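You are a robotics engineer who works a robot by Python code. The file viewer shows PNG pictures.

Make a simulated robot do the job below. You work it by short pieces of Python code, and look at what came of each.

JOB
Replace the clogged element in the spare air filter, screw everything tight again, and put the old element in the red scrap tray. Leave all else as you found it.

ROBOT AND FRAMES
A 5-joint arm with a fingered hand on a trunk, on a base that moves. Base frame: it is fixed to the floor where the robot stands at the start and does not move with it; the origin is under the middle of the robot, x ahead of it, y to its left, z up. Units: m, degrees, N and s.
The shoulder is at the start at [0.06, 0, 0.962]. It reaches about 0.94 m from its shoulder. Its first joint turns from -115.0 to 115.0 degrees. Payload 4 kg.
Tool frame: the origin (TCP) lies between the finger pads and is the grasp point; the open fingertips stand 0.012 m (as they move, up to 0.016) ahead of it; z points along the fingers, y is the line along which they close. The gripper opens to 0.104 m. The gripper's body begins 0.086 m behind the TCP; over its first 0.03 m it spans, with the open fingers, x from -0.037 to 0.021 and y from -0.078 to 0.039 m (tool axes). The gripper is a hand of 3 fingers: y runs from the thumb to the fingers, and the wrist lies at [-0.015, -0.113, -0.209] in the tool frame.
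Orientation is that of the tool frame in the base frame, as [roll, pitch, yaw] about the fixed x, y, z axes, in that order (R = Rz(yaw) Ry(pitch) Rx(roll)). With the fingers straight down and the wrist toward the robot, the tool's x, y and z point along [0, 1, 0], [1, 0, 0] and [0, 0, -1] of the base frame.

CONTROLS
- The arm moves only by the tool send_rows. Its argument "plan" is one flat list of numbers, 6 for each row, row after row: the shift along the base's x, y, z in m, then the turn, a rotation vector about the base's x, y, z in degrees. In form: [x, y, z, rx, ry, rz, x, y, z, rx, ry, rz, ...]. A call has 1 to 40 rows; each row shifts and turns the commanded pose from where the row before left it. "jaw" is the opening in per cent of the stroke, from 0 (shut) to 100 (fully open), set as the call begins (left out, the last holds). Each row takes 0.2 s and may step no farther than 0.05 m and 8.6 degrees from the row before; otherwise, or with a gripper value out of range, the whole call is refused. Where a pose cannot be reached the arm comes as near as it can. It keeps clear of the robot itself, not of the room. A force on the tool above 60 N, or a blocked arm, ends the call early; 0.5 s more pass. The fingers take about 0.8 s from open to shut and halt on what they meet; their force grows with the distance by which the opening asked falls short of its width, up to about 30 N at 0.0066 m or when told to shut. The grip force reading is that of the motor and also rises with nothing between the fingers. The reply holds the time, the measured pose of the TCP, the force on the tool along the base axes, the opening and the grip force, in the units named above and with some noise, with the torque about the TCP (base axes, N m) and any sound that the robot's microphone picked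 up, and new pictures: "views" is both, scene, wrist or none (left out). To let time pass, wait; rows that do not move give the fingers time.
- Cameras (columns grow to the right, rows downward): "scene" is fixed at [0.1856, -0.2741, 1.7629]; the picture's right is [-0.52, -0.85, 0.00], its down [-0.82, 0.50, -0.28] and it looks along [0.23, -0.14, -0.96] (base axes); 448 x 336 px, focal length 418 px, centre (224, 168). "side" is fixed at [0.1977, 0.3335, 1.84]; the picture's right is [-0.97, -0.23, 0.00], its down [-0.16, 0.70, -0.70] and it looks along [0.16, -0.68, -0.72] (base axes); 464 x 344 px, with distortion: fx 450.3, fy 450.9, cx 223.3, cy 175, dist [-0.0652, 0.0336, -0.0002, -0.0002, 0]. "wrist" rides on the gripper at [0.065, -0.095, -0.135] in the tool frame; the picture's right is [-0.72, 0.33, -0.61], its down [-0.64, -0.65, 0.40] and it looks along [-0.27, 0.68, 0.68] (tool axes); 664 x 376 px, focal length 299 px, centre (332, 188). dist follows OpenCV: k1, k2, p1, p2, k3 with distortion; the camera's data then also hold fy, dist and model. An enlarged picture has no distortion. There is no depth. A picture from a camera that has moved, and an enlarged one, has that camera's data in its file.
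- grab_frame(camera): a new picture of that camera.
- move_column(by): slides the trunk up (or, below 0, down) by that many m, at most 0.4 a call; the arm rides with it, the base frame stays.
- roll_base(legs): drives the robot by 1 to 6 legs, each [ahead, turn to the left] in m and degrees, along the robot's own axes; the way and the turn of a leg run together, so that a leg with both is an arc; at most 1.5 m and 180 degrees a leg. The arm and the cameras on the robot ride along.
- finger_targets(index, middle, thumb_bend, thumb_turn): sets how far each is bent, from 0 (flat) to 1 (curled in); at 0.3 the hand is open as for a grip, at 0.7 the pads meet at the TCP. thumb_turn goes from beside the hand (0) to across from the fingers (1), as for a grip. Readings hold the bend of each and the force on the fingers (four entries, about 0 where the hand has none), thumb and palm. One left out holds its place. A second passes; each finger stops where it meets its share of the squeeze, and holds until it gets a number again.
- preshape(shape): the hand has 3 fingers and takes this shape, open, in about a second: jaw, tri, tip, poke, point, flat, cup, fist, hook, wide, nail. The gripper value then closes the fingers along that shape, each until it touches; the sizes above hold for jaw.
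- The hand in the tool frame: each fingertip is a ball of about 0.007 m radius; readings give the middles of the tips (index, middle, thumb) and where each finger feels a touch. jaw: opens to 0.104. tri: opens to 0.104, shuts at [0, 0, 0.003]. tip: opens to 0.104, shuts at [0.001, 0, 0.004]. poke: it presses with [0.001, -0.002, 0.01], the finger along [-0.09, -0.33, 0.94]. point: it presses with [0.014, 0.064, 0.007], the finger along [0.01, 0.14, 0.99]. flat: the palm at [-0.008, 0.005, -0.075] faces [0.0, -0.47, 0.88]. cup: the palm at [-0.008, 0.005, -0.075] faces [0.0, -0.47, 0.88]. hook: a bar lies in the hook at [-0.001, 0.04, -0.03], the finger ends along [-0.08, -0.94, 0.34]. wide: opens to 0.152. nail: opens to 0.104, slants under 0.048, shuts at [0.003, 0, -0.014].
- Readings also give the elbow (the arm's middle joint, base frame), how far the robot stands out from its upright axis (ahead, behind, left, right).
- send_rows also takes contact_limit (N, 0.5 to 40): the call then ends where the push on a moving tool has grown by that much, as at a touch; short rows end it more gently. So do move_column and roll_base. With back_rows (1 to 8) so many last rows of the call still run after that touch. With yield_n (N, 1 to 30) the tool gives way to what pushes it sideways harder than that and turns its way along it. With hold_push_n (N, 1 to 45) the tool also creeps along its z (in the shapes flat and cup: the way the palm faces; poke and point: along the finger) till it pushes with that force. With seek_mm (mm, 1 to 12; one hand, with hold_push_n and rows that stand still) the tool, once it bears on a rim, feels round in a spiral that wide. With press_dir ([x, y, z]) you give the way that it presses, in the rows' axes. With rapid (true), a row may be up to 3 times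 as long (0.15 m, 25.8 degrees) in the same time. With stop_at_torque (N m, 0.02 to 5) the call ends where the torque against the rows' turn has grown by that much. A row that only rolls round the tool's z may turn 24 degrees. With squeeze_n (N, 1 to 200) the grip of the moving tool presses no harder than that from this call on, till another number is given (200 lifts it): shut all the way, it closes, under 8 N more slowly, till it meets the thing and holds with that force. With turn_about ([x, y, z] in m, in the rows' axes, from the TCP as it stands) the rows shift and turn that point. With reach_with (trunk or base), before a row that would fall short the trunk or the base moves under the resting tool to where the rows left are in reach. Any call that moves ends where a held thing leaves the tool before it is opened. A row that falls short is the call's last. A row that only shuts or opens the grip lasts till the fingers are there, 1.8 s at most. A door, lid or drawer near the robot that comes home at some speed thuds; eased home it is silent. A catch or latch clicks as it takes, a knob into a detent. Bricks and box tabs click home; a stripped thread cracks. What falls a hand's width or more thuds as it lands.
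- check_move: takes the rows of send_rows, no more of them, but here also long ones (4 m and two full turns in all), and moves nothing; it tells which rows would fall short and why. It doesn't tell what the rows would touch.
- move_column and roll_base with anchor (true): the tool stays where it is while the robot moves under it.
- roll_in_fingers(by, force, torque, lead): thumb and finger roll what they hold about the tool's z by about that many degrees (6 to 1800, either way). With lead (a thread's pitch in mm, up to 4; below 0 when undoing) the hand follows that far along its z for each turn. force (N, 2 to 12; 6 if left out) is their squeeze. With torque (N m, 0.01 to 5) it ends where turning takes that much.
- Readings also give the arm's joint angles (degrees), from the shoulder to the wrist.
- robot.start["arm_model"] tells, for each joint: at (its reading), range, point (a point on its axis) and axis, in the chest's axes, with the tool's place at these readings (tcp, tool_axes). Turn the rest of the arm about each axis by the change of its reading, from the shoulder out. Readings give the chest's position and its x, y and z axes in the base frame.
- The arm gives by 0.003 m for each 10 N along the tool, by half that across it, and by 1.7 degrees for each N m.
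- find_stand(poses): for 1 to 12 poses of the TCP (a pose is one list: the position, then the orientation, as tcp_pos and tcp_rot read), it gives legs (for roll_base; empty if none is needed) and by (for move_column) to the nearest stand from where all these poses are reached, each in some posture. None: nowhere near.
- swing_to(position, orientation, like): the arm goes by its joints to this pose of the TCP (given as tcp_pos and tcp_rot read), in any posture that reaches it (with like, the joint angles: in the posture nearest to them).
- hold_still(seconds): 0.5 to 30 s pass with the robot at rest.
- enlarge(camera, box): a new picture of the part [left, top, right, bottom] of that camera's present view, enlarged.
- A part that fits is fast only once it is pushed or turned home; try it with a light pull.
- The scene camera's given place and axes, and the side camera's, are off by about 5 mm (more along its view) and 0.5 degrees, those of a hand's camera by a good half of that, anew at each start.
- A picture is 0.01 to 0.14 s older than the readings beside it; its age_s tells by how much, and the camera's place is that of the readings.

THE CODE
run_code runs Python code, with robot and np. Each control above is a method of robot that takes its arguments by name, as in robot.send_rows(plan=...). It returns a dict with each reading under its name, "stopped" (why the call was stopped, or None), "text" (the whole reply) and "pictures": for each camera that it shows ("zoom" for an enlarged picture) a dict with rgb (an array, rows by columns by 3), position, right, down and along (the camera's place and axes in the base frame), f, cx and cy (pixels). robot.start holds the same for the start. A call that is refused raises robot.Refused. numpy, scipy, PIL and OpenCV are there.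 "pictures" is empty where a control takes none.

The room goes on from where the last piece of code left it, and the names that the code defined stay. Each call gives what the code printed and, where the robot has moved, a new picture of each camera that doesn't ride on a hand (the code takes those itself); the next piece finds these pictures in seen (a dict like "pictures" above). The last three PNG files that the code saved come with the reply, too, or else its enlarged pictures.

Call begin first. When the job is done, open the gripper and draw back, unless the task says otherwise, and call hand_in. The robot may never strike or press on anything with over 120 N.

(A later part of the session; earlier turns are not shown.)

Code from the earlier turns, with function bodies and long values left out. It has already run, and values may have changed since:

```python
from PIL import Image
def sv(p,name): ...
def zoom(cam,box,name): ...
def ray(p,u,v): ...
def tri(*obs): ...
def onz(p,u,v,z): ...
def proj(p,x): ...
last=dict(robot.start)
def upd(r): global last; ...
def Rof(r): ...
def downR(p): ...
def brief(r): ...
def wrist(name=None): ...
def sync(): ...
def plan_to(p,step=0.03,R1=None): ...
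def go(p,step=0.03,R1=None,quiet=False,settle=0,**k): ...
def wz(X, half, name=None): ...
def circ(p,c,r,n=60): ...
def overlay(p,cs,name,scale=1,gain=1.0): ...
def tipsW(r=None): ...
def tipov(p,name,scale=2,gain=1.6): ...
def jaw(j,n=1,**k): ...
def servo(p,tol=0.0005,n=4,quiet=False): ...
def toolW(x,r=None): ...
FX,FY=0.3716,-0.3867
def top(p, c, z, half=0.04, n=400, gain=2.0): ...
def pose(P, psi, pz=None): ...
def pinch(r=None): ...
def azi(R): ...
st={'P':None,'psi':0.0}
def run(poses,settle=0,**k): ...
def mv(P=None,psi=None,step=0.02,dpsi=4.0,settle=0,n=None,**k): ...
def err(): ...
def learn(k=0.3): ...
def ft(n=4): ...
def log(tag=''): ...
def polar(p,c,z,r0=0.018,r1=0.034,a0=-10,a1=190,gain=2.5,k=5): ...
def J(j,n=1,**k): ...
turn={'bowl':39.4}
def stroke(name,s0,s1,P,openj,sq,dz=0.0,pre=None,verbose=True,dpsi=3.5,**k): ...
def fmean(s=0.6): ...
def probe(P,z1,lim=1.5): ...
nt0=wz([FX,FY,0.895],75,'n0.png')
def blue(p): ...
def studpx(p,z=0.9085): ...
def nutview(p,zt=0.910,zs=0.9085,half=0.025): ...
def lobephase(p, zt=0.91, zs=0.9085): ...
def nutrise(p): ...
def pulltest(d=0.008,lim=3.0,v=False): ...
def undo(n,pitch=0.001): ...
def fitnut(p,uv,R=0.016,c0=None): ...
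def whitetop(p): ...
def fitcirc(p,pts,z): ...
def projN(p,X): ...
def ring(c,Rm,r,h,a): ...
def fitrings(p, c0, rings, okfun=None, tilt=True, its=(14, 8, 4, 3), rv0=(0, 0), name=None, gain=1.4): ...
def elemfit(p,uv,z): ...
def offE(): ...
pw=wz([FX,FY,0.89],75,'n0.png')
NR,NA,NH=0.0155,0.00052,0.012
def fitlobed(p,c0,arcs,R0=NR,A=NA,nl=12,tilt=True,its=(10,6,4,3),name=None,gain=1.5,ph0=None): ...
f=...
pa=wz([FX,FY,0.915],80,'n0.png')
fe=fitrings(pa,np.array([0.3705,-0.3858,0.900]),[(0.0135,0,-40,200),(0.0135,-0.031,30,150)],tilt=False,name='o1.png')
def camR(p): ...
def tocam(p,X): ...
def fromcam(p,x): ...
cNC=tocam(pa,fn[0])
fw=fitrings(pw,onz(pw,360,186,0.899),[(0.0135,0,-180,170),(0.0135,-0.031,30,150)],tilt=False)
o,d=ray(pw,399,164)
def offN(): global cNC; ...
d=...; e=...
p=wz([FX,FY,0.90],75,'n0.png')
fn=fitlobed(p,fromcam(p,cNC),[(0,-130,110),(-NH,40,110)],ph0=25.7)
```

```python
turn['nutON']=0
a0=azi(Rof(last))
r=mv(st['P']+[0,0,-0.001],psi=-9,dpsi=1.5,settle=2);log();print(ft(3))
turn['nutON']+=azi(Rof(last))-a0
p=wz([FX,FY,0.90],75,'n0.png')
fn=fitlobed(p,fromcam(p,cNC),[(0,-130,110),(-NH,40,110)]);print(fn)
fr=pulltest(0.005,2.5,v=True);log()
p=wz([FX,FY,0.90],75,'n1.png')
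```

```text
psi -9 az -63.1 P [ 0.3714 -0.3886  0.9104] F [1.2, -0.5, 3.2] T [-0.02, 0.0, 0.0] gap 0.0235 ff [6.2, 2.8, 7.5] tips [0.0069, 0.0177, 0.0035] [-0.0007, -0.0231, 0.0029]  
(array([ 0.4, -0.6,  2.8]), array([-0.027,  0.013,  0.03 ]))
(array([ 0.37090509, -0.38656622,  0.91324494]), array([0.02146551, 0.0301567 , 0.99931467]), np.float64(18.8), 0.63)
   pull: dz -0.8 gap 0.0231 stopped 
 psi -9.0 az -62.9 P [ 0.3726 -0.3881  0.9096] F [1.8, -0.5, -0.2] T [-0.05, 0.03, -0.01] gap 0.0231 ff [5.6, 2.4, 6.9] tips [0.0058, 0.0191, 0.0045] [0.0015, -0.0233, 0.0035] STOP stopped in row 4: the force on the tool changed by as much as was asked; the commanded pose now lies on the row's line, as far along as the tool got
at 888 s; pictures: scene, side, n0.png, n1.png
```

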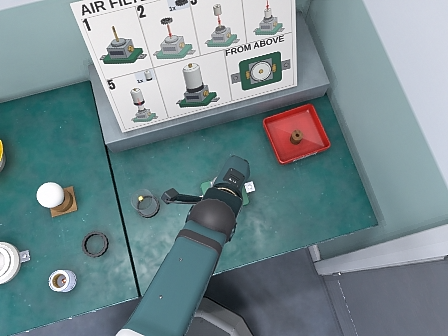

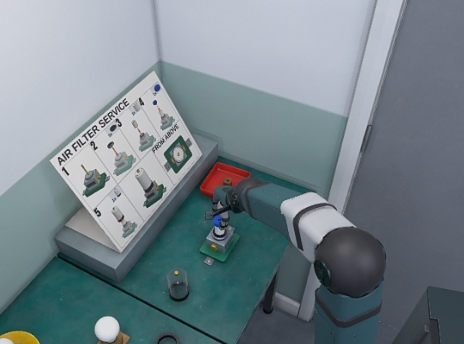

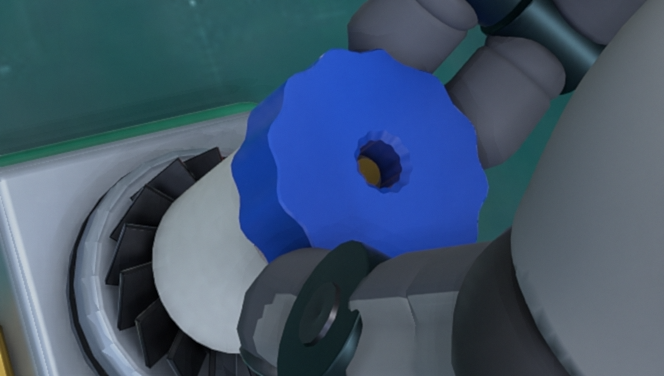

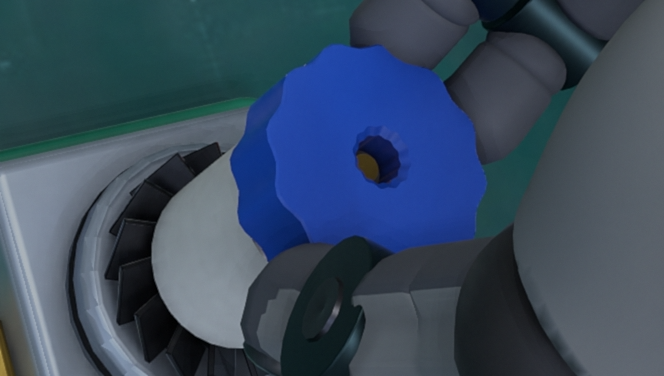

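```python
PNJ=[0.3724,-0.3866,0.909]
for i in range(4):
    r=stroke('nutON',7,-7,PNJ,48,6,dz=-0.0006,dpsi=2)
p=wz([FX,FY,0.90],75,'n0.png')
fn=fitlobed(p,fromcam(p,cNC),[(0,-130,110),(-NH,40,110)]);print(fn)
J(48,2);mv(PNJ,psi=0,settle=2);learn();J(0,3,squeeze_n=7);print(fmean())
r=mv(st['P']+[0,0,0.002],step=0.001,settle=2);print(fmean());log()
p=wz([FX,FY,0.90],75,'n1.png')
mv(PNJ,step=0.001);J(48,2)
```

```text
nutON tot -22 d -15.1 P [ 0.3724 -0.3864  0.9108] F0 [0.1, -0.3, 0.7] F [-1.04, -1.45, 1.65] T [-0.02, 0.03, 0.01] gap 0.0273 0.027 tips [0.0058, 0.0207] [0.0007, -0.0218]  []
nutON tot -37 d -15.2 P [ 0.3713 -0.3854  0.9099] F0 [0.9, -0.3, -0.3] F [-0.41, -0.44, 2.86] T [0.0, -0.01, 0.03] gap 0.0248 0.0248 tips [0.0053, 0.0199] [-0.0016, -0.0208]  []
nutON tot -52 d -15.2 P [ 0.3717 -0.3869  0.9092] F0 [0.3, 0.5, 0.3] F [-0.86, -0.05, 1.22] T [0.04, 0.01, 0.02] gap 0.0254 0.0258 tips [0.006, 0.0211] [-0.001, -0.0217]  []
nutON tot -68 d -15.3 P [ 0.373  -0.3857  0.9091] F0 [0.0, -1.0, 0.7] F [1.9, -0.76, 0.71] T [0.01, 0.0, 0.03] gap 0.0241 0.0242 tips [0.0064, 0.0192] [-0.0008, -0.0229]  []
(array([ 0.3715185 , -0.38568133,  0.91305009]), array([0.01401432, 0.03246651, 0.99937457]), np.float64(0.1), 0.51)
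[-0.31 -0.82  0.03]
[-0.2  -0.01 -3.73]
 psi 0 az -52.7 P [ 0.3721 -0.3864  0.9103] F [0.6, 0.3, -4.2] T [-0.01, 0.01, -0.02] gap 0.024 ff [5.1, 1.3, 6.8] tips [0.0058, 0.0189, 0.0046] [0.0, -0.0231, 0.0023]
at 922 s; pictures: scene, side, n0.png, n1.png
```

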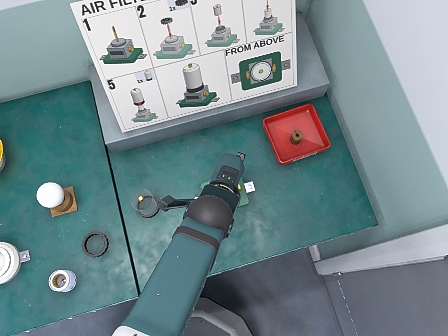

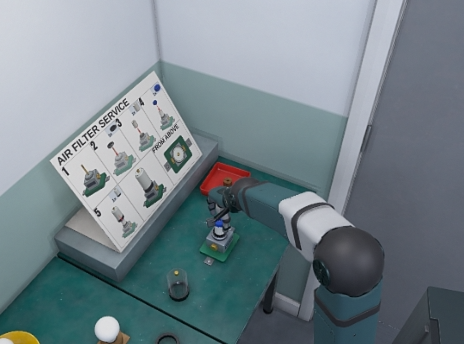

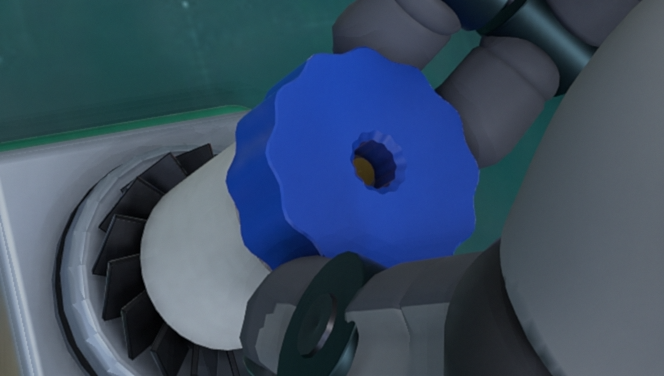

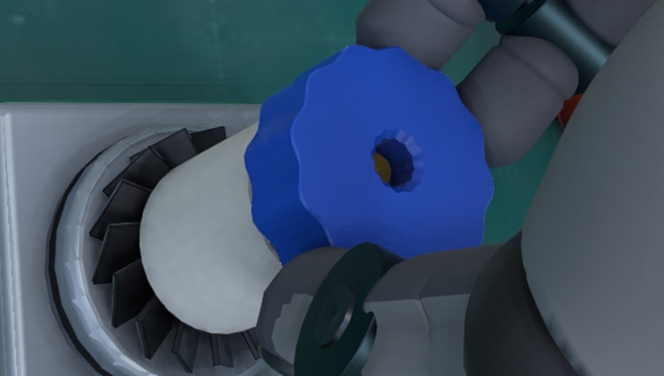

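```python
mv([FX,FY,0.96],psi=0);upd(robot.preshape(shape='tip'));J(45,2)
mv([0.3718,-0.3868,0.93],psi=0,settle=1);learn()
mv([0.3718,-0.3868,0.909],step=0.004,contact_limit=3,settle=2);learn(0.5)
def doup(n):
    for i in range(n):
        PN=[0.3718,-0.3868,max(0.9062,0.9093+0.001*turn['nutON']/360)]
        r=stroke('nutON',25,-25,PN,45,7,dz=-0.0003,verbose=False)
        f,t=ft(3)
        print(round(turn['nutON']),pinch().round(4),f,t,r['finger_gap'],r['fingertips'][2][0],r['stopped'] or '',[l for l in r['text'].split('\n') if 'sound' in l or 'hear' in l])
        if r['stopped'] or t[2]>0.075 or np.linalg.norm(f)>8: return True
    return False
doup(10)
J(45,1);mv(psi=0,settle=2);learn()
p=wz([FX,FY,0.895],75,'n0.png')
```

```text
-122 [ 0.3714 -0.3871  0.9084] [-2.9 -0.2  0.1] [-0.033  0.023  0.04 ] 0.0252 -0.0015  []
-176 [ 0.3738 -0.3866  0.9078] [-1.3 -0.6 -0. ] [-0.02   0.01   0.027] 0.0275 -0.0004  []
-231 [ 0.3724 -0.3878  0.9076] [ 1.1 -1.3  0.2] [-0.01   0.017  0.04 ] 0.0281 0.0008  []
-285 [ 0.3722 -0.387   0.9078] [ 2.3 -0.9 -0.6] [-0.067 -0.003  0.023] 0.0223 0.0006  []
-340 [ 0.3714 -0.387   0.9086] [0.1 0.1 0.1] [0.02  0.007 0.04 ] 0.0265 0.0009  []
-394 [ 0.3718 -0.3859  0.9081] [-0.6 -0.8  0.6] [-0.013  0.013  0.003] 0.0268 0.0  []
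-449 [ 0.3721 -0.3861  0.9076] [0.6 0.3 0. ] [-0.033 -0.     0.027] 0.0268 0.0012  []
-504 [ 0.3709 -0.3857  0.908 ] [-0.7  3.   0.2] [-0.007  0.027  0.03 ] 0.0289 -0.0006  []
-558 [ 0.3725 -0.387   0.9073] [0.  1.7 1.4] [-0.017  0.01   0.03 ] 0.0299 0.0013  []
-612 [ 0.3718 -0.3866  0.9063] [ 1.1  1.6 -0. ] [-0.01   0.033  0.02 ] 0.0287 0.001  []
at 1030 s; pictures: scene, side, n0.png
```

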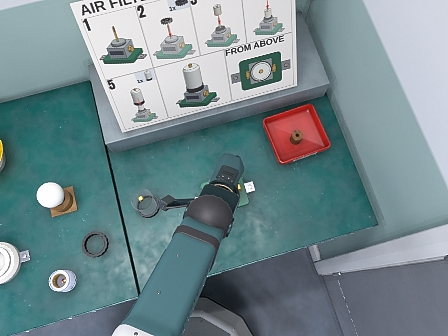

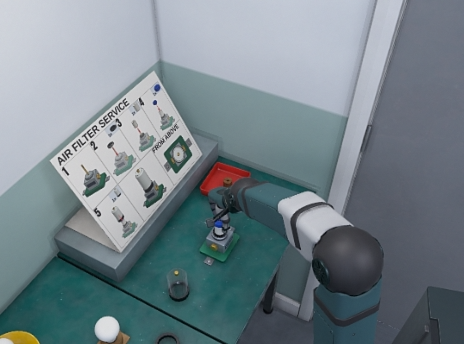

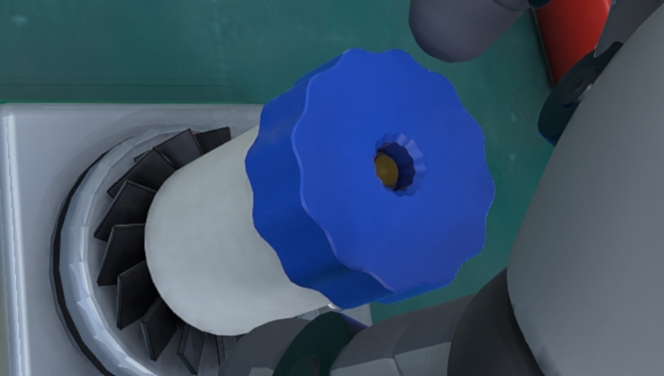

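```python
doup(11)
J(45,1);mv(psi=0,settle=2);learn()
p=wz([FX,FY,0.895],75,'n0.png')
```

```text
-667 [ 0.3724 -0.3878  0.9067] [-0.1  2.  -0.2] [-0.04   0.007  0.027] 0.0298 -0.0002  []
-721 [ 0.3713 -0.3878  0.9077] [-1.   2.6  0.2] [0.007 0.003 0.03 ] 0.0267 0.0013  []
-776 [ 0.3718 -0.3866  0.9066] [-0.9  1.4 -0. ] [-0.02   0.017  0.013] 0.0268 -0.0002  []
-831 [ 0.3723 -0.3861  0.9067] [ 1.3  0.4 -0.1] [-0.033  0.023  0.003] 0.0252 0.0002  []
-885 [ 0.37   -0.3855  0.9068] [-1.7 -0.1 -0.2] [-0.033  0.023  0.01 ] 0.0243 -0.0011  []
-940 [ 0.3722 -0.3869  0.9061] [-0.6 -0.8  0.1] [-0.03   0.007  0.023] 0.0264 0.0001  []
-994 [ 0.3731 -0.3874  0.9062] [ 1.   0.5 -0. ] [-0.023  0.017  0.023] 0.0261 0.0004  []
-1049 [ 0.3734 -0.3868  0.9068] [-0.2 -0.5  0. ] [-0.013  0.003  0.047] 0.0251 -0.0001  []
-1103 [ 0.3727 -0.3854  0.9063] [-0.9  1.6  0.5] [-0.027 -0.003  0.093] 0.0282 -0.0008  []
at 1122 s; pictures: scene, side, n0.png
```

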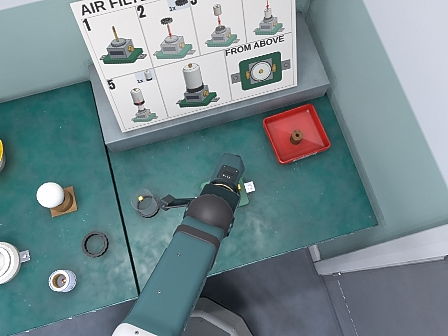

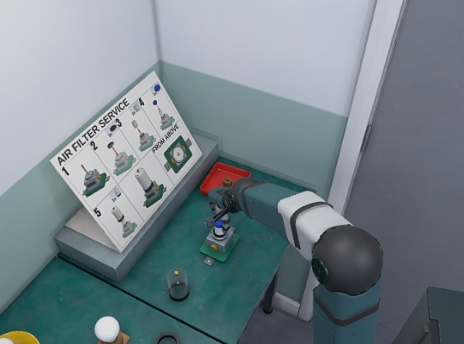

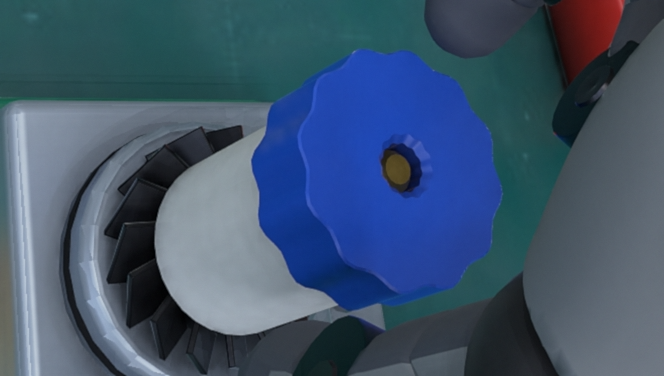

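```python
print(lobephase(p))
mv([FX,FY,0.96],psi=0);upd(robot.preshape(shape='jaw'));J(48,2)
PNJ=[0.3727,-0.3862,0.9062]
mv([PNJ[0],PNJ[1],0.93],psi=12,settle=1);learn()
mv(PNJ,step=0.004,contact_limit=3,settle=2);learn(0.5)
def tighten(name,P,openj,sq,lim,s0=12,s1=-12,ds=2,nft=4,flim=12):
    J(openj,2);mv(P,psi=s0,settle=2);learn(0.25);J(0,3,squeeze_n=sq);a0=azi(Rof(last));done=False
    for s in np.arange(s0-ds,s1-0.1,-ds):
        r=mv(psi=float(s),settle=1);snd=[l for l in r['text'].split('\n') if 'sound' in l or 'hear' in l];f,t=ft(nft)
        print(s,round(turn[name]+azi(Rof(last))-a0,1),f,t,last['fingertips'][2][0],snd or '')
        if t[2]>lim: done=True;break
        if r['stopped'] or np.linalg.norm(f)>flim or snd: done=True;break
    turn[name]+=azi(Rof(last))-a0
    J(openj,2);mv(psi=4,settle=2)
    return done
for k in range(2):
    d=tighten('nutON',PNJ,48,25,0.31,ds=3)
    p=wz([FX,FY,0.895],75,'n0.png');print('phase',lobephase(p))
    if d: break
```

```text
(np.float64(29.9), np.float64(0.51))
9.0 -1106.9 [ 1.7 -0.  -0.1] [-0.008 -0.06   0.05 ] 0.0005 
6.0 -1109.8 [ 2.5 -0.2 -0. ] [-0.025 -0.035  0.11 ] 0.0005 
3.0 -1113.2 [ 2.6  0.5 -0. ] [-0.032 -0.022  0.115] 0.0005 
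0.0 -1116.5 [ 2.5 -1.1 -0.3] [-0.06   0.018  0.108] 0.0005 
-3.0 -1119.7 [ 3.2 -0.4 -0. ] [-0.062  0.002  0.107] -0.0003 
-6.0 -1123.0 [3.7 0.2 0.2] [-0.088  0.015  0.13 ] -0.0001 
-9.0 -1126.1 [ 3.8  1.4 -0.1] [-0.062  0.02   0.143] -0.0001 
-12.0 -1129.5 [ 4.6  1.2 -0.5] [-0.068  0.048  0.143] 0.0018 
phase (np.float64(7.5), np.float64(0.52))
9.0 -1132.4 [-1.8 -0.4  0.2] [-0.018  0.     0.03 ] -0.0002 
6.0 -1135.7 [-2.6 -1.  -0.4] [0.   0.03 0.14] 0.0002 
3.0 -1139.1 [-4.7 -2.4  0.2] [0.002 0.065 0.178] 0.0001 
0.0 -1142.0 [-4.8 -1.6 -0. ] [-0.035  0.055  0.148] 0.0001 
-3.0 -1145.2 [-5.3 -0.4  0.2] [-0.057  0.068  0.182] -0.0009 
-6.0 -1148.7 [-5.4 -2.2  0.2] [-0.075  0.078  0.2  ] -0.0009 
-9.0 -1151.9 [-3.8  1.1  0.1] [-0.095  0.048  0.21 ] -0.0011 
-12.0 -1155.2 [-3.   1.1 -0.2] [-0.082  0.065  0.22 ] 0.0004 
phase (np.float64(19.2), np.float64(0.49))
at 1174 s; pictures: scene, side, n0.png
```

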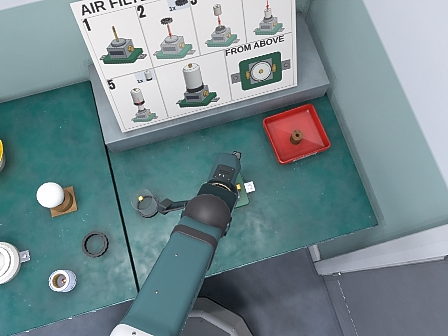

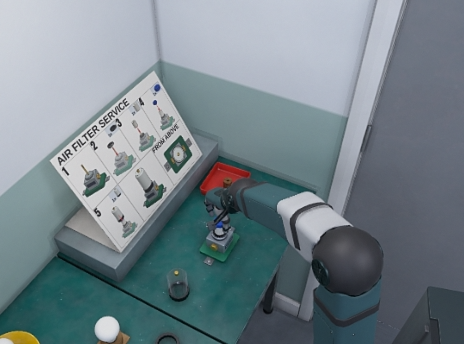

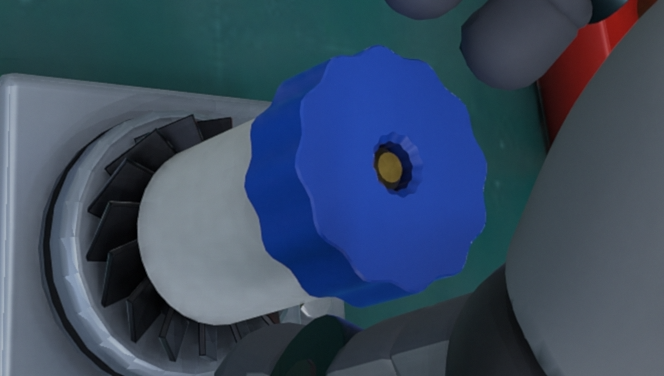

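```python
for k in range(2):
    d=tighten('nutON',PNJ,48,28,0.305,ds=3,nft=5)
    p=wz([FX,FY,0.895],75,'n0.png');print('phase',lobephase(p))
    if d: break
```

```text
9.0 -1158.3 [2.8 0.4 0.3] [ 0.006 -0.014  0.118] -0.0003 
6.0 -1161.3 [6.  3.5 0. ] [-0.002 -0.036  0.096] -0.0019 
3.0 -1164.8 [8.  5.2 0.1] [-0.016 -0.052  0.13 ] -0.0038 
0.0 -1167.9 [-1.3  1.7  0.1] [-0.032 -0.022  0.142] -0.0004 
-3.0 -1171.4 [6.9 7.7 0.1] [-0.044 -0.058 -0.024] 0.0036 
-6.0 -1175.1 [12.8 10.   0.1] [-0.026 -0.054 -0.13 ] 0.0003 
phase (np.float64(6.9), np.float64(0.5))
at 1195 s; pictures: scene, side, n0.png
```

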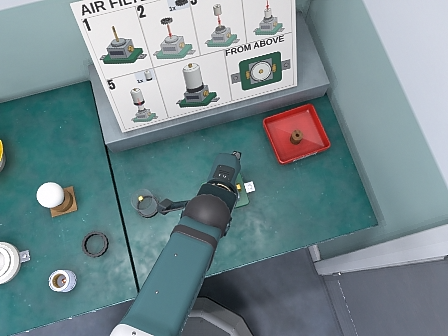

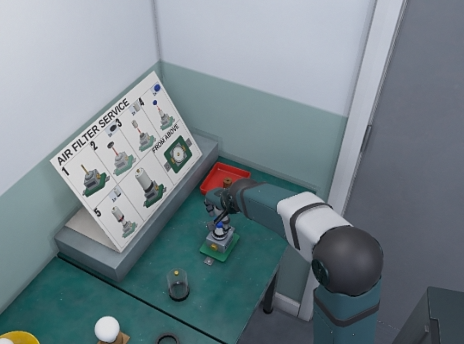

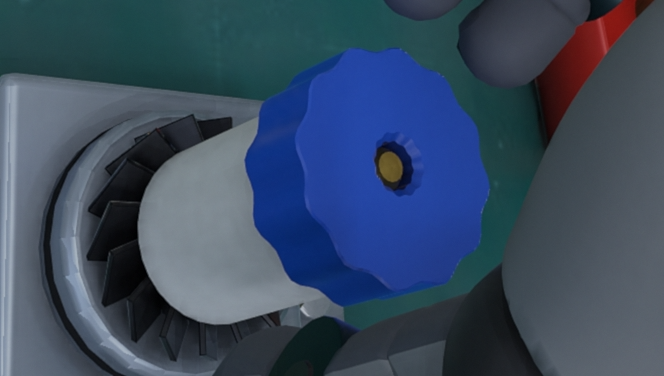

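```python
KNOWN=('clock','tcp_','wrist_','mean force','finger','grip_force','shape','bend','touch','joint','elbow','trunk','robot x','stands out','chest','stopped')
def upd(r):
    global last
    if 'tcp_pos' in r: last=r
    for l in r.get('text','').split('\n'):
        if l and not l.startswith(KNOWN): print('   >>',l)
    return r
def nutfit(p,ph0=None):
    c=onz(p,*studpx(p),0.9095)+[0,0,0.002]
    return fitlobed(p,c,[(0,-130,110),(-NH,40,110)],tilt=False,ph0=ph0)
def tighten(name,P,openj,sq,lim,s0=10,s1=-10,ds=2,nft=4,flim=10,track=None):
    J(openj,2);mv(P,psi=s0,settle=2);learn(0.25);J(0,3,squeeze_n=sq);a0=azi(Rof(last));done=False;f,t=ft(2);print('grip',f,t,last['finger forces'])
    for s in np.arange(s0-ds,s1-0.1,-ds):
        xh=Rof(last).apply([1,0,0])*[1,1,0];fx=f@xh
        r=mv(st['P']-xh*np.clip(fx*0.00008,-0.0005,0.0005),psi=float(s),settle=1);f,t=ft(nft)
        print(s,round(turn[name]+azi(Rof(last))-a0,1),f,t,last['fingertips'][2][0],track() if track else '')
        if t[2]>lim: done=True;break
        if r['stopped'] or np.linalg.norm(f)>flim: done=True;break
    turn[name]+=azi(Rof(last))-a0
    J(openj,2);mv(P,psi=4,settle=2)
    return done
def trackN():
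    f=nutfit(wz([FX,FY,0.895],75));return f[2],f[3]
print(trackN())
d=tighten('nutON',PNJ,48,22,0.305,track=trackN)
p=wz([FX,FY,0.895],75,'n0.png');print('phase',lobephase(p))
```

```text
(np.float64(7.0), 1.19)
grip [-1.2  0.2 -0.5] [-0.02  -0.025 -0.01 ] [13.1, 5.2, 0.0, 0.0, 19.9, 0.0]
8.0 -1177.1 [-1.6 -0.3 -0.3] [-0.008 -0.005  0.01 ] -0.0016 (np.float64(6.7), 1.45)
6.0 -1179.0 [-2.4 -1.5 -0.2] [-0.032  0.005  0.078] -0.0009 (np.float64(6.5), 1.53)
4.0 -1181.1 [-3.2 -0.8  0.3] [-0.038 -0.005  0.172] -0.0013 (np.float64(6.2), 1.49)
2.0 -1183.3 [-5.5 -1.5  0.4] [-0.022  0.027  0.268] -0.0016 (np.float64(5.6), 1.45)
0.0 -1185.2 [-7.1 -1.2  0.5] [-0.01   0.048  0.262] -0.0016 (np.float64(3.5), 1.32)
-2.0 -1187.6 [-7.4 -4.2  0.1] [-0.045  0.055  0.28 ] -0.0016 (np.float64(2.2), 1.34)
Traceback (most recent call last):
  File "code71", line 17, in tighten
    print(s,round(turn[name]+azi(Rof(last))-a0,1),f,t,last['fingertips'][2][0],track() if track else '')
                                                                               ~~~~~^^
  File "code71", line 24, in trackN
    f=nutfit(wz([FX,FY,0.895],75));return f[2],f[3]
  File "code71", line 10, in nutfit
    c=onz(p,*studpx(p),0.9095)+[0,0,0.002]
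             ~~~~~~^^^
  File "code30", line 14, in studpx
    return cen[min(c)[1]]+0.5
               ~~~^^^
ValueError: min() iterable argument is empty
at 1213 s; pictures: scene, side, 1319_zoom.png, 1326_zoom.png, 1333_zoom.png
```

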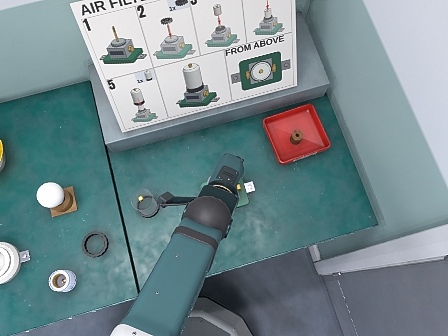

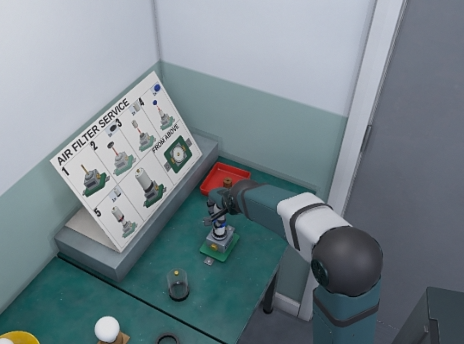

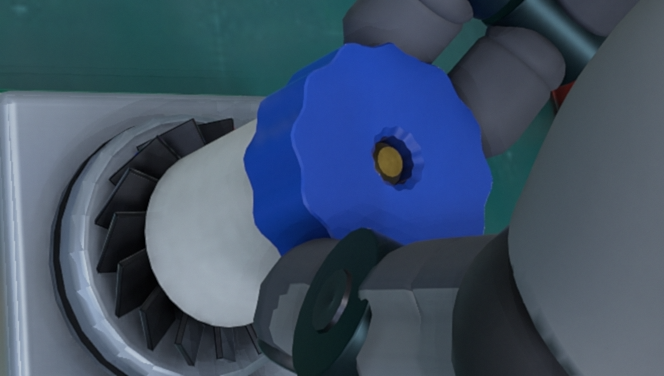

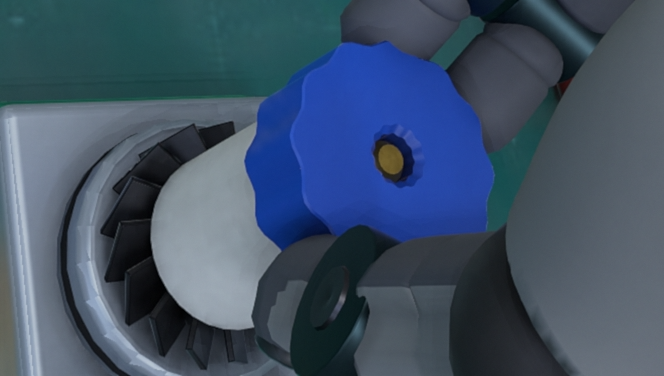

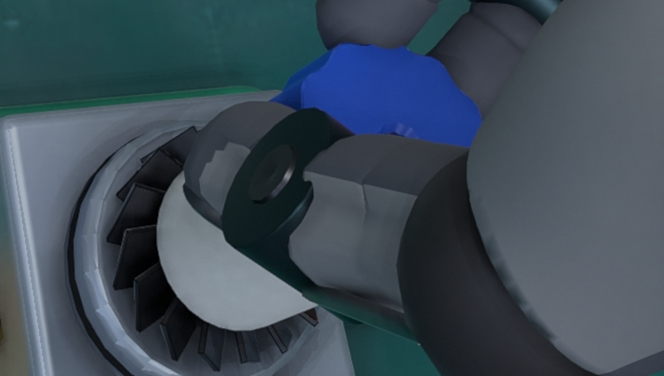

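```python
log();print(last['text'])
turn['nutON']=-1188
J(48,3);log()
mv(PNJ,psi=4,settle=3);learn()
p=wz([FX,FY,0.895],75,'n0.png');print('phase',lobephase(p))
Image.fromarray(np.hstack([nutview(q) for q in (nt0,p)])).save('c.png')
```

```text
psi -4.0 az -56.9 P [ 0.3759 -0.3856  0.9047] F [12.2, 6.5, 0.2] T [-0.06, -0.02, 0.0] gap 0.0221 ff [11.3, 8.6, 21.4] tips [0.0068, 0.0161, 0.0034] [0.0132, -0.0143, 0.0009]  
clock: 1213.3
tcp_pos: [0.3757, -0.3857, 0.9087]
tcp_rot: [179.8, -3.0, 33.1]
wrist_force: [12.2, 6.5, 0.2]
mean force: [12.58, 6.62, 0.28]
wrist_torque: [-0.06, -0.02, 0.0]
finger_gap: 0.0221
grip_force: 22.2
shape: jaw
bend: [0.64, 0.62, 0.63, 0.95]
finger forces: [11.3, 8.6, 0.0, 0.0, 21.4, 0.0]
fingertips: [[0.0068, 0.0161, 0.0034], [-0.0112, 0.0173, 0.0031], [0.0132, -0.0143, 0.0009]]
touch: [[0.0036, 0.0132, 0.003], [-0.0102, 0.014, 0.0029], [0.0092, -0.01, 0.0013]]
joint angles: [52.7, 6.0, 0.0, 119.9, 0.0, 16.7, 5.1]
elbow: [0.1044, -0.0608, 1.2965]
joints allow a turn about the tool's z of: [0.0, 0.0]
trunk travel left (down, up): [-0.475, 0.515]
robot x, y, heading: [-0.0009, 0.001, 0.0]
stands out: [0.416, 0.286, 0.326, 0.444]
chest position: [0.0025, -0.0001, 0.9625]
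chest axes: [[1.0, -0.0002, -0.0012], [0.0002, 1.0, -0.0007], [0.0012, 0.0007, 1.0]]
 psi -4.0 az -56.8 P [ 0.3746 -0.3849  0.9045] F [0.1, 0.2, 0.5] T [0.03, 0.0, 0.0] gap 0.0499 ff [0.0, 0.1, 0.1] tips [0.0063, 0.0319, 0.0043] [0.0001, -0.0333, 0.0021]  
phase (np.float64(2.7), np.float64(0.52))
at 1216 s; pictures: scene, side, n0.png, c.png
```

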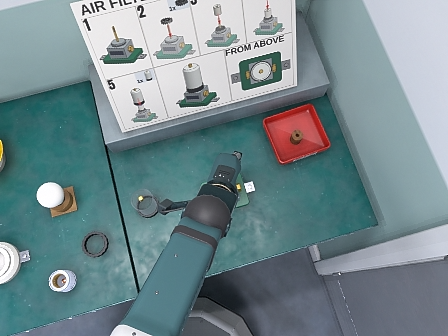

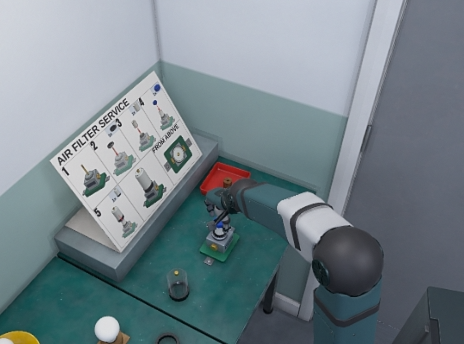

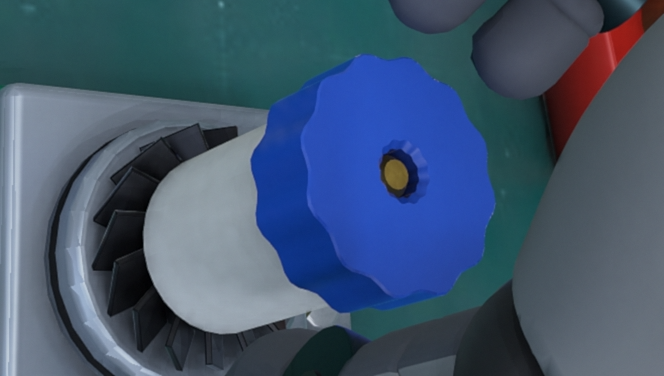

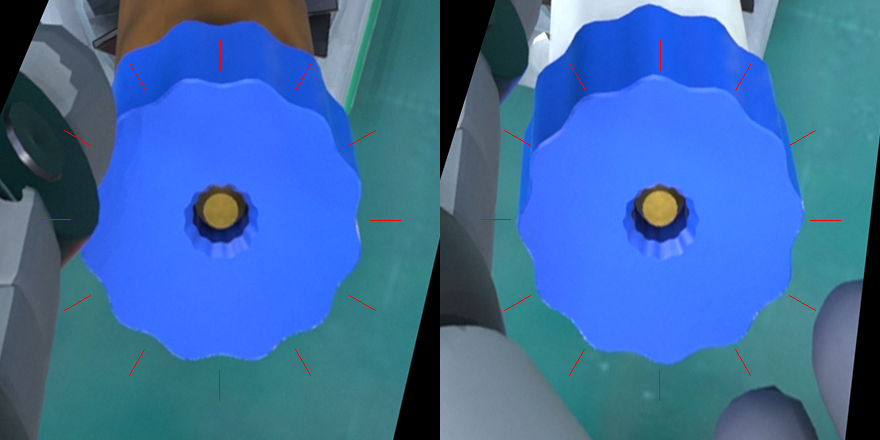

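```python
def quick(P,openj,sq,s0,s1,n):
    J(openj,2);mv(P,psi=s0,settle=2);learn(0.25);J(0,1,squeeze_n=sq);log('grip')
    r=mv(psi=s1,n=n);log('end ')
    J(openj,2);mv(P,psi=4,settle=3);learn(0.25)
    return r
PNJ=[0.3725,-0.3864,0.9065]
for k in range(2):
    quick(PNJ,44,25,6,-7,4)
    p=wz([FX,FY,0.895],75,'n0.png');print('phase',lobephase(p))
```

```text
grip psi 6 az -46.3 P [ 0.3735 -0.3863  0.9066] F [-0.4, -0.6, 0.8] T [0.0, 0.0, 0.06] gap 0.0225 ff [15.9, 8.5, 23.7] tips [0.0048, 0.0192, 0.0039] [0.0008, -0.0211, 0.0027]  
end  psi -7 az -60.1 P [ 0.3723 -0.3848  0.9071] F [2.7, -0.5, 1.1] T [-0.08, 0.05, 0.3] gap 0.0218 ff [15.9, 11.2, 24.8] tips [0.0053, 0.0183, 0.005] [-0.0051, -0.0213, 0.0022]  
phase (np.float64(2.4), np.float64(0.52))
grip psi 6 az -46.5 P [ 0.3736 -0.3864  0.9073] F [0.9, 0.2, -0.5] T [0.01, 0.01, 0.0] gap 0.0241 ff [3.5, 1.4, 4.5] tips [0.0059, 0.0192, 0.0036] [-0.0002, -0.0224, 0.0037]  
end  psi -7 az -60.0 P [ 0.373  -0.3851  0.9071] F [0.9, -0.4, 2.6] T [-0.05, 0.02, 0.17] gap 0.0214 ff [16.5, 8.0, 24.4] tips [0.0072, 0.0177, 0.0037] [-0.0053, -0.0203, 0.0032]  
phase (np.float64(2.2), np.float64(0.53))
at 1230 s; pictures: scene, side, n0.png
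```

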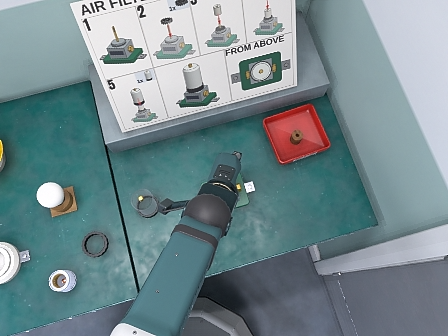

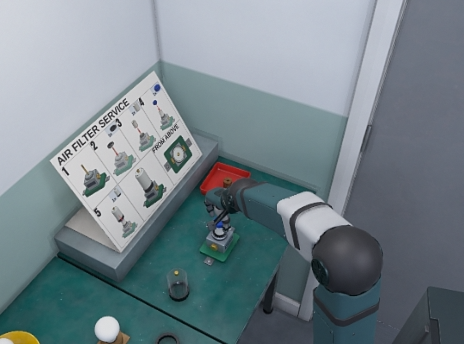

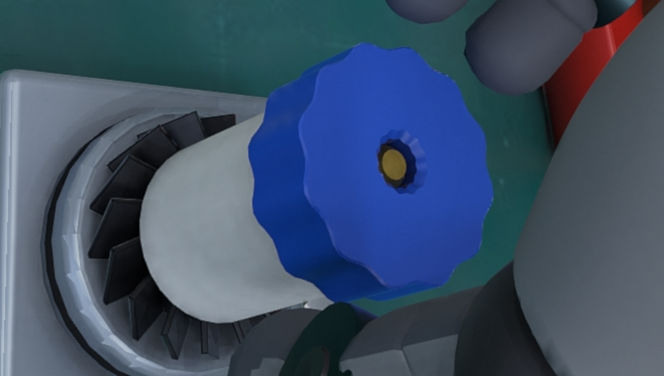

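```python
def quick(P,openj,sq,s0,s1,n,dx=0.0):
    J(openj,2);mv(P,psi=s0,settle=2);learn(0.25);J(0,2,squeeze_n=sq)
    if last['finger forces'][4]<0.8*sq: J(0,3)
    log('grip')
    xh=pose(P,0)[1].apply([1,0,0])
    r=mv(np.array(P)+dx*xh,psi=s1,n=n);log('end ')
    J(openj,2);mv(P,psi=4,settle=3);learn(0.25)
    return r
for k in range(1):
    quick(PNJ,44,26,10,-10,6,dx=-0.0015)
    p=wz([FX,FY,0.895],75,'n0.png');print('phase',lobephase(p))
```

```text
grip psi 10 az -41.8 P [ 0.3721 -0.3855  0.9061] F [0.4, -0.1, 0.7] T [-0.01, -0.04, 0.0] gap 0.0229 ff [11.5, 5.3, 17.1] tips [0.0068, 0.0191, 0.004] [0.0005, -0.0219, 0.0022]  
end  psi -10 az -63.6 P [ 0.3734 -0.386   0.9068] F [1.0, 1.9, -2.8] T [-0.06, -0.01, 0.27] gap 0.0197 ff [16.1, 8.3, 26.0] tips [0.0064, 0.0177, 0.0038] [-0.0049, -0.0205, 0.0031]  
phase (np.float64(0.2), np.float64(0.5))
at 1239 s; pictures: scene, side, n0.png
```

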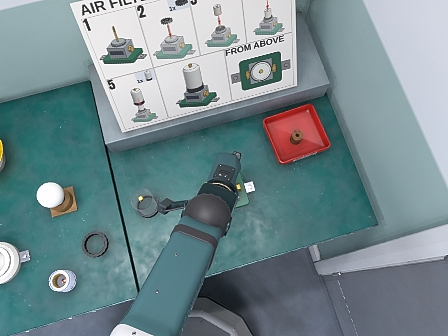

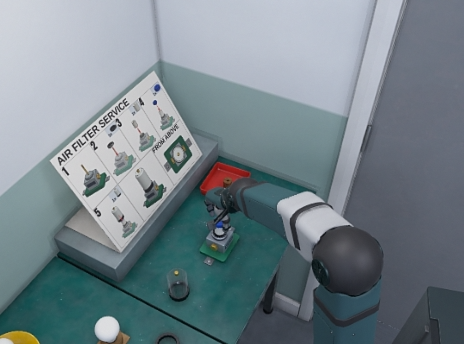

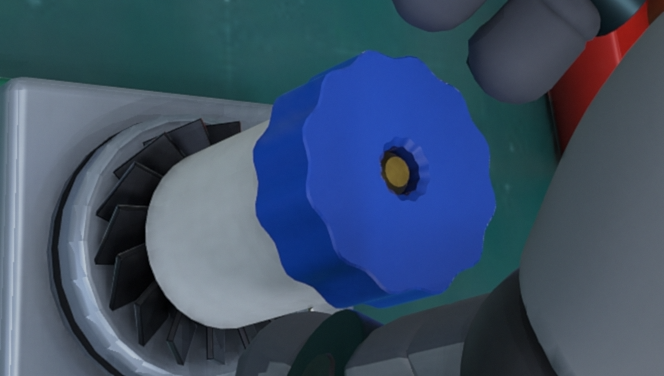

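```python
def quick(P,openj,sq,s0,s1,n,dx=0.0):
    J(openj,2);mv(P,psi=s0,settle=2);learn(0.25);J(0,2,squeeze_n=sq)
    for i in range(3):
        if last['finger forces'][4]<0.85*min(sq,29): J(0,2)
    log('grip')
    xh=pose(P,0)[1].apply([1,0,0])
    r=mv(np.array(P)+dx*xh,psi=s1,n=n);log('end ')
    J(openj,2);mv(P,psi=4,settle=3);learn(0.25)
    return r
for k in range(2):
    r=quick(PNJ,44,30,13,-13,8,dx=-0.002)
    p=wz([FX,FY,0.895],75,'n0.png');ph=lobephase(p);print('phase',ph)
    if 5<ph[0]<20: break
```

```text
grip psi 13 az -38.4 P [ 0.374  -0.3873  0.9077] F [0.8, 0.1, 0.8] T [-0.01, -0.02, 0.04] gap 0.0205 ff [18.5, 8.7, 27.0] tips [0.006, 0.0177, 0.0042] [0.0007, -0.0206, 0.0025]  
end  psi -13 az -67.0 P [ 0.3711 -0.3873  0.9076] F [-5.4, -3.0, 1.3] T [-0.06, -0.01, 0.07] gap 0.0201 ff [20.7, 6.8, 27.9] tips [0.0051, 0.018, 0.0046] [-0.0019, -0.0199, 0.0032]  
phase (np.float64(18.5), np.float64(0.5))
at 1248 s; pictures: scene, side, n0.png
```

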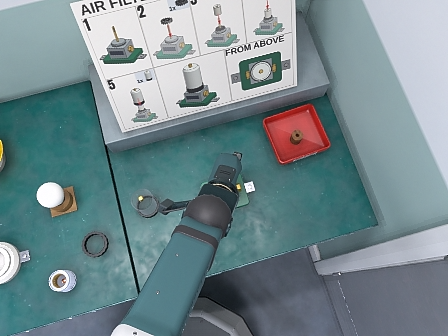

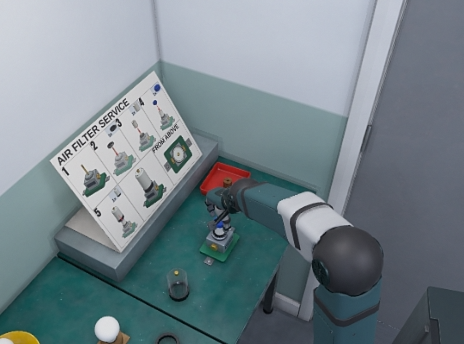

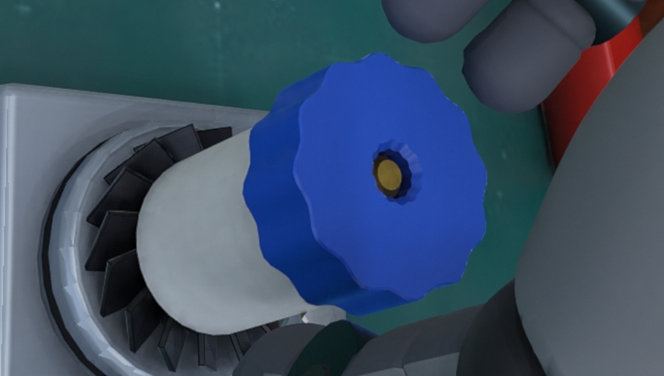

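```python
J(44,2);mv(PNJ,psi=6,settle=2);learn(0.25);J(0,5,squeeze_n=22);log('grip')
for s in (4,2.5,1,0,-1,-2,-3):
    mv(psi=s,settle=1);f,t=ft(2);print(s,f,t,last['fingertips'][2][0])
    if t[2]>0.22 or np.linalg.norm(f)>8: break
J(44,2);mv(PNJ,psi=4,settle=3);learn(0.25)
p=wz([FX,FY,0.895],75,'n0.png');ph=lobephase(p);print('phase',ph)
```

```text
grip psi 6 az -46.5 P [ 0.3722 -0.3872  0.9068] F [1.5, -0.5, -1.0] T [-0.01, -0.01, -0.07] gap 0.0242 ff [11.6, 4.5, 14.3] tips [0.0066, 0.0187, 0.003] [0.0001, -0.0221, 0.0031]  
4 [ 2.4 -0.4 -0.4] [ 0.   -0.01  0.04] -0.0011
2.5 [ 3.9 -0.6 -0.4] [ 0.    -0.03   0.055] -0.0011
1 [ 3.3  1.8 -0.6] [ 0.01  -0.02   0.085] -0.0027
0 [3.1 0.8 0. ] [-0.015 -0.025  0.135] -0.0027
-1 [ 2.6 -0.1  0.2] [-0.02 -0.03  0.14] -0.0017
-2 [ 2.  -2.2  0.8] [-0.085 -0.015  0.215] -0.0007
-3 [ 0.4 -1.  -1.2] [-0.07   0.015  0.215] 0.0005
phase (np.float64(18.3), np.float64(0.51))
at 1263 s; pictures: scene, side, n0.png
```

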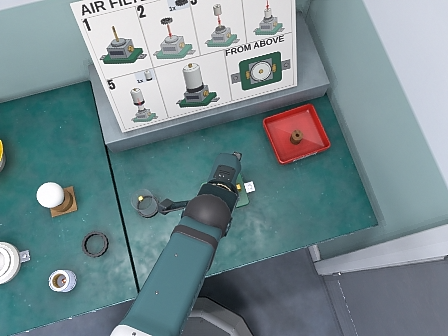

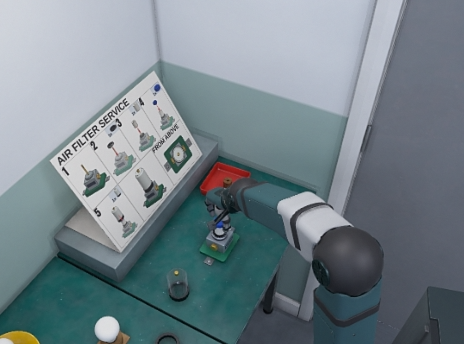

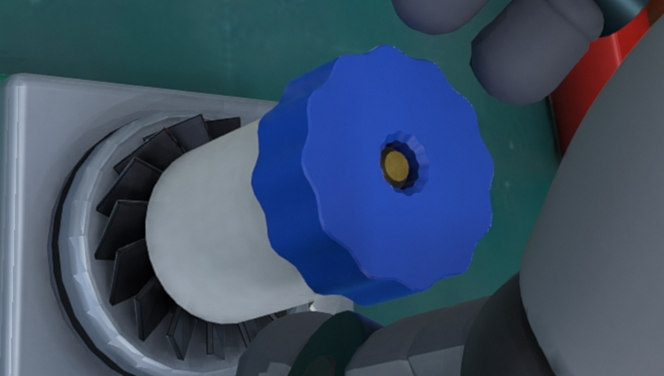

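```python
r=quick(PNJ,44,26,9,-8,6,dx=-0.001)
p=wz([FX,FY,0.895],75,'n0.png');ph=lobephase(p);print('phase',ph)
```

```text
grip psi 9 az -43.3 P [ 0.3721 -0.3858  0.9078] F [-1.2, -0.5, 0.5] T [0.0, 0.01, -0.07] gap 0.0236 ff [15.0, 8.9, 22.3] tips [0.0057, 0.0194, 0.0038] [0.0014, -0.0204, 0.0033]  
end  psi -8 az -61.0 P [ 0.3739 -0.3853  0.907 ] F [3.8, 2.5, 0.1] T [-0.06, 0.05, 0.28] gap 0.0232 ff [16.2, 10.4, 24.0] tips [0.0068, 0.0185, 0.0036] [-0.0049, -0.0203, 0.0014]  
phase (np.float64(18.4), np.float64(0.51))
at 1272 s; pictures: scene, side, n0.png
```

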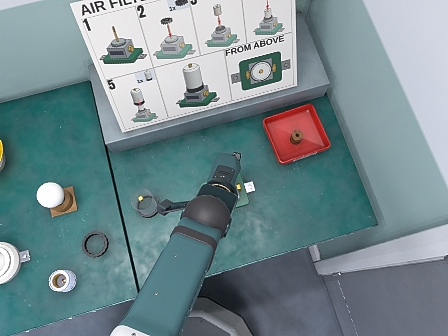

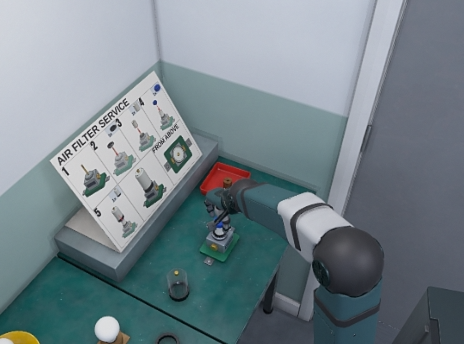

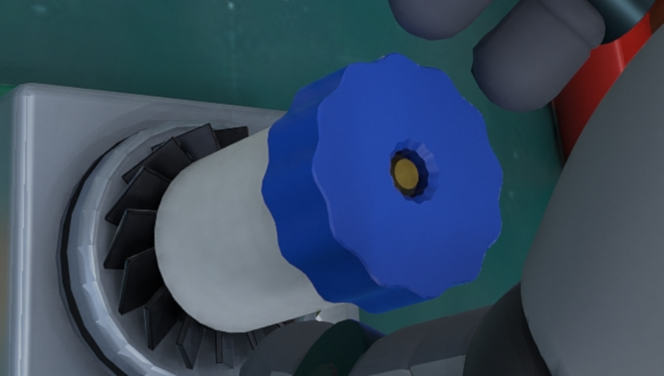

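```python
mv([FX,FY,0.97],psi=0);J(72,1)
mv([0.4412,-0.2205,0.97],step=0.02);mv([0.4412,-0.2205,0.915],step=0.01,contact_limit=3,settle=3);learn();upd(robot.hold_still(seconds=0.5));log()
pb=wz([0.44,-0.22,0.84],110,'n0.png')
overlay(pb,[([0.4395,-0.2205,0.800],0.0268,'red'),([0.4395,-0.2205,0.814],0.0268,'yellow'),([0.4395,-0.2205,0.897],0.005,'cyan')],'o0.png',2,1.8)
```

```text
psi 0 az -31.9 P [ 0.4413 -0.2209  0.9148] F [0.3, -0.5, 0.6] T [0.01, 0.0, 0.02] gap 0.0716 ff [0.0, 0.0, 0.0] tips [0.0059, 0.0442, 0.0044] [0.0005, -0.0445, 0.0032]
at 1281 s; pictures: scene, side, n0.png, o0.png
```

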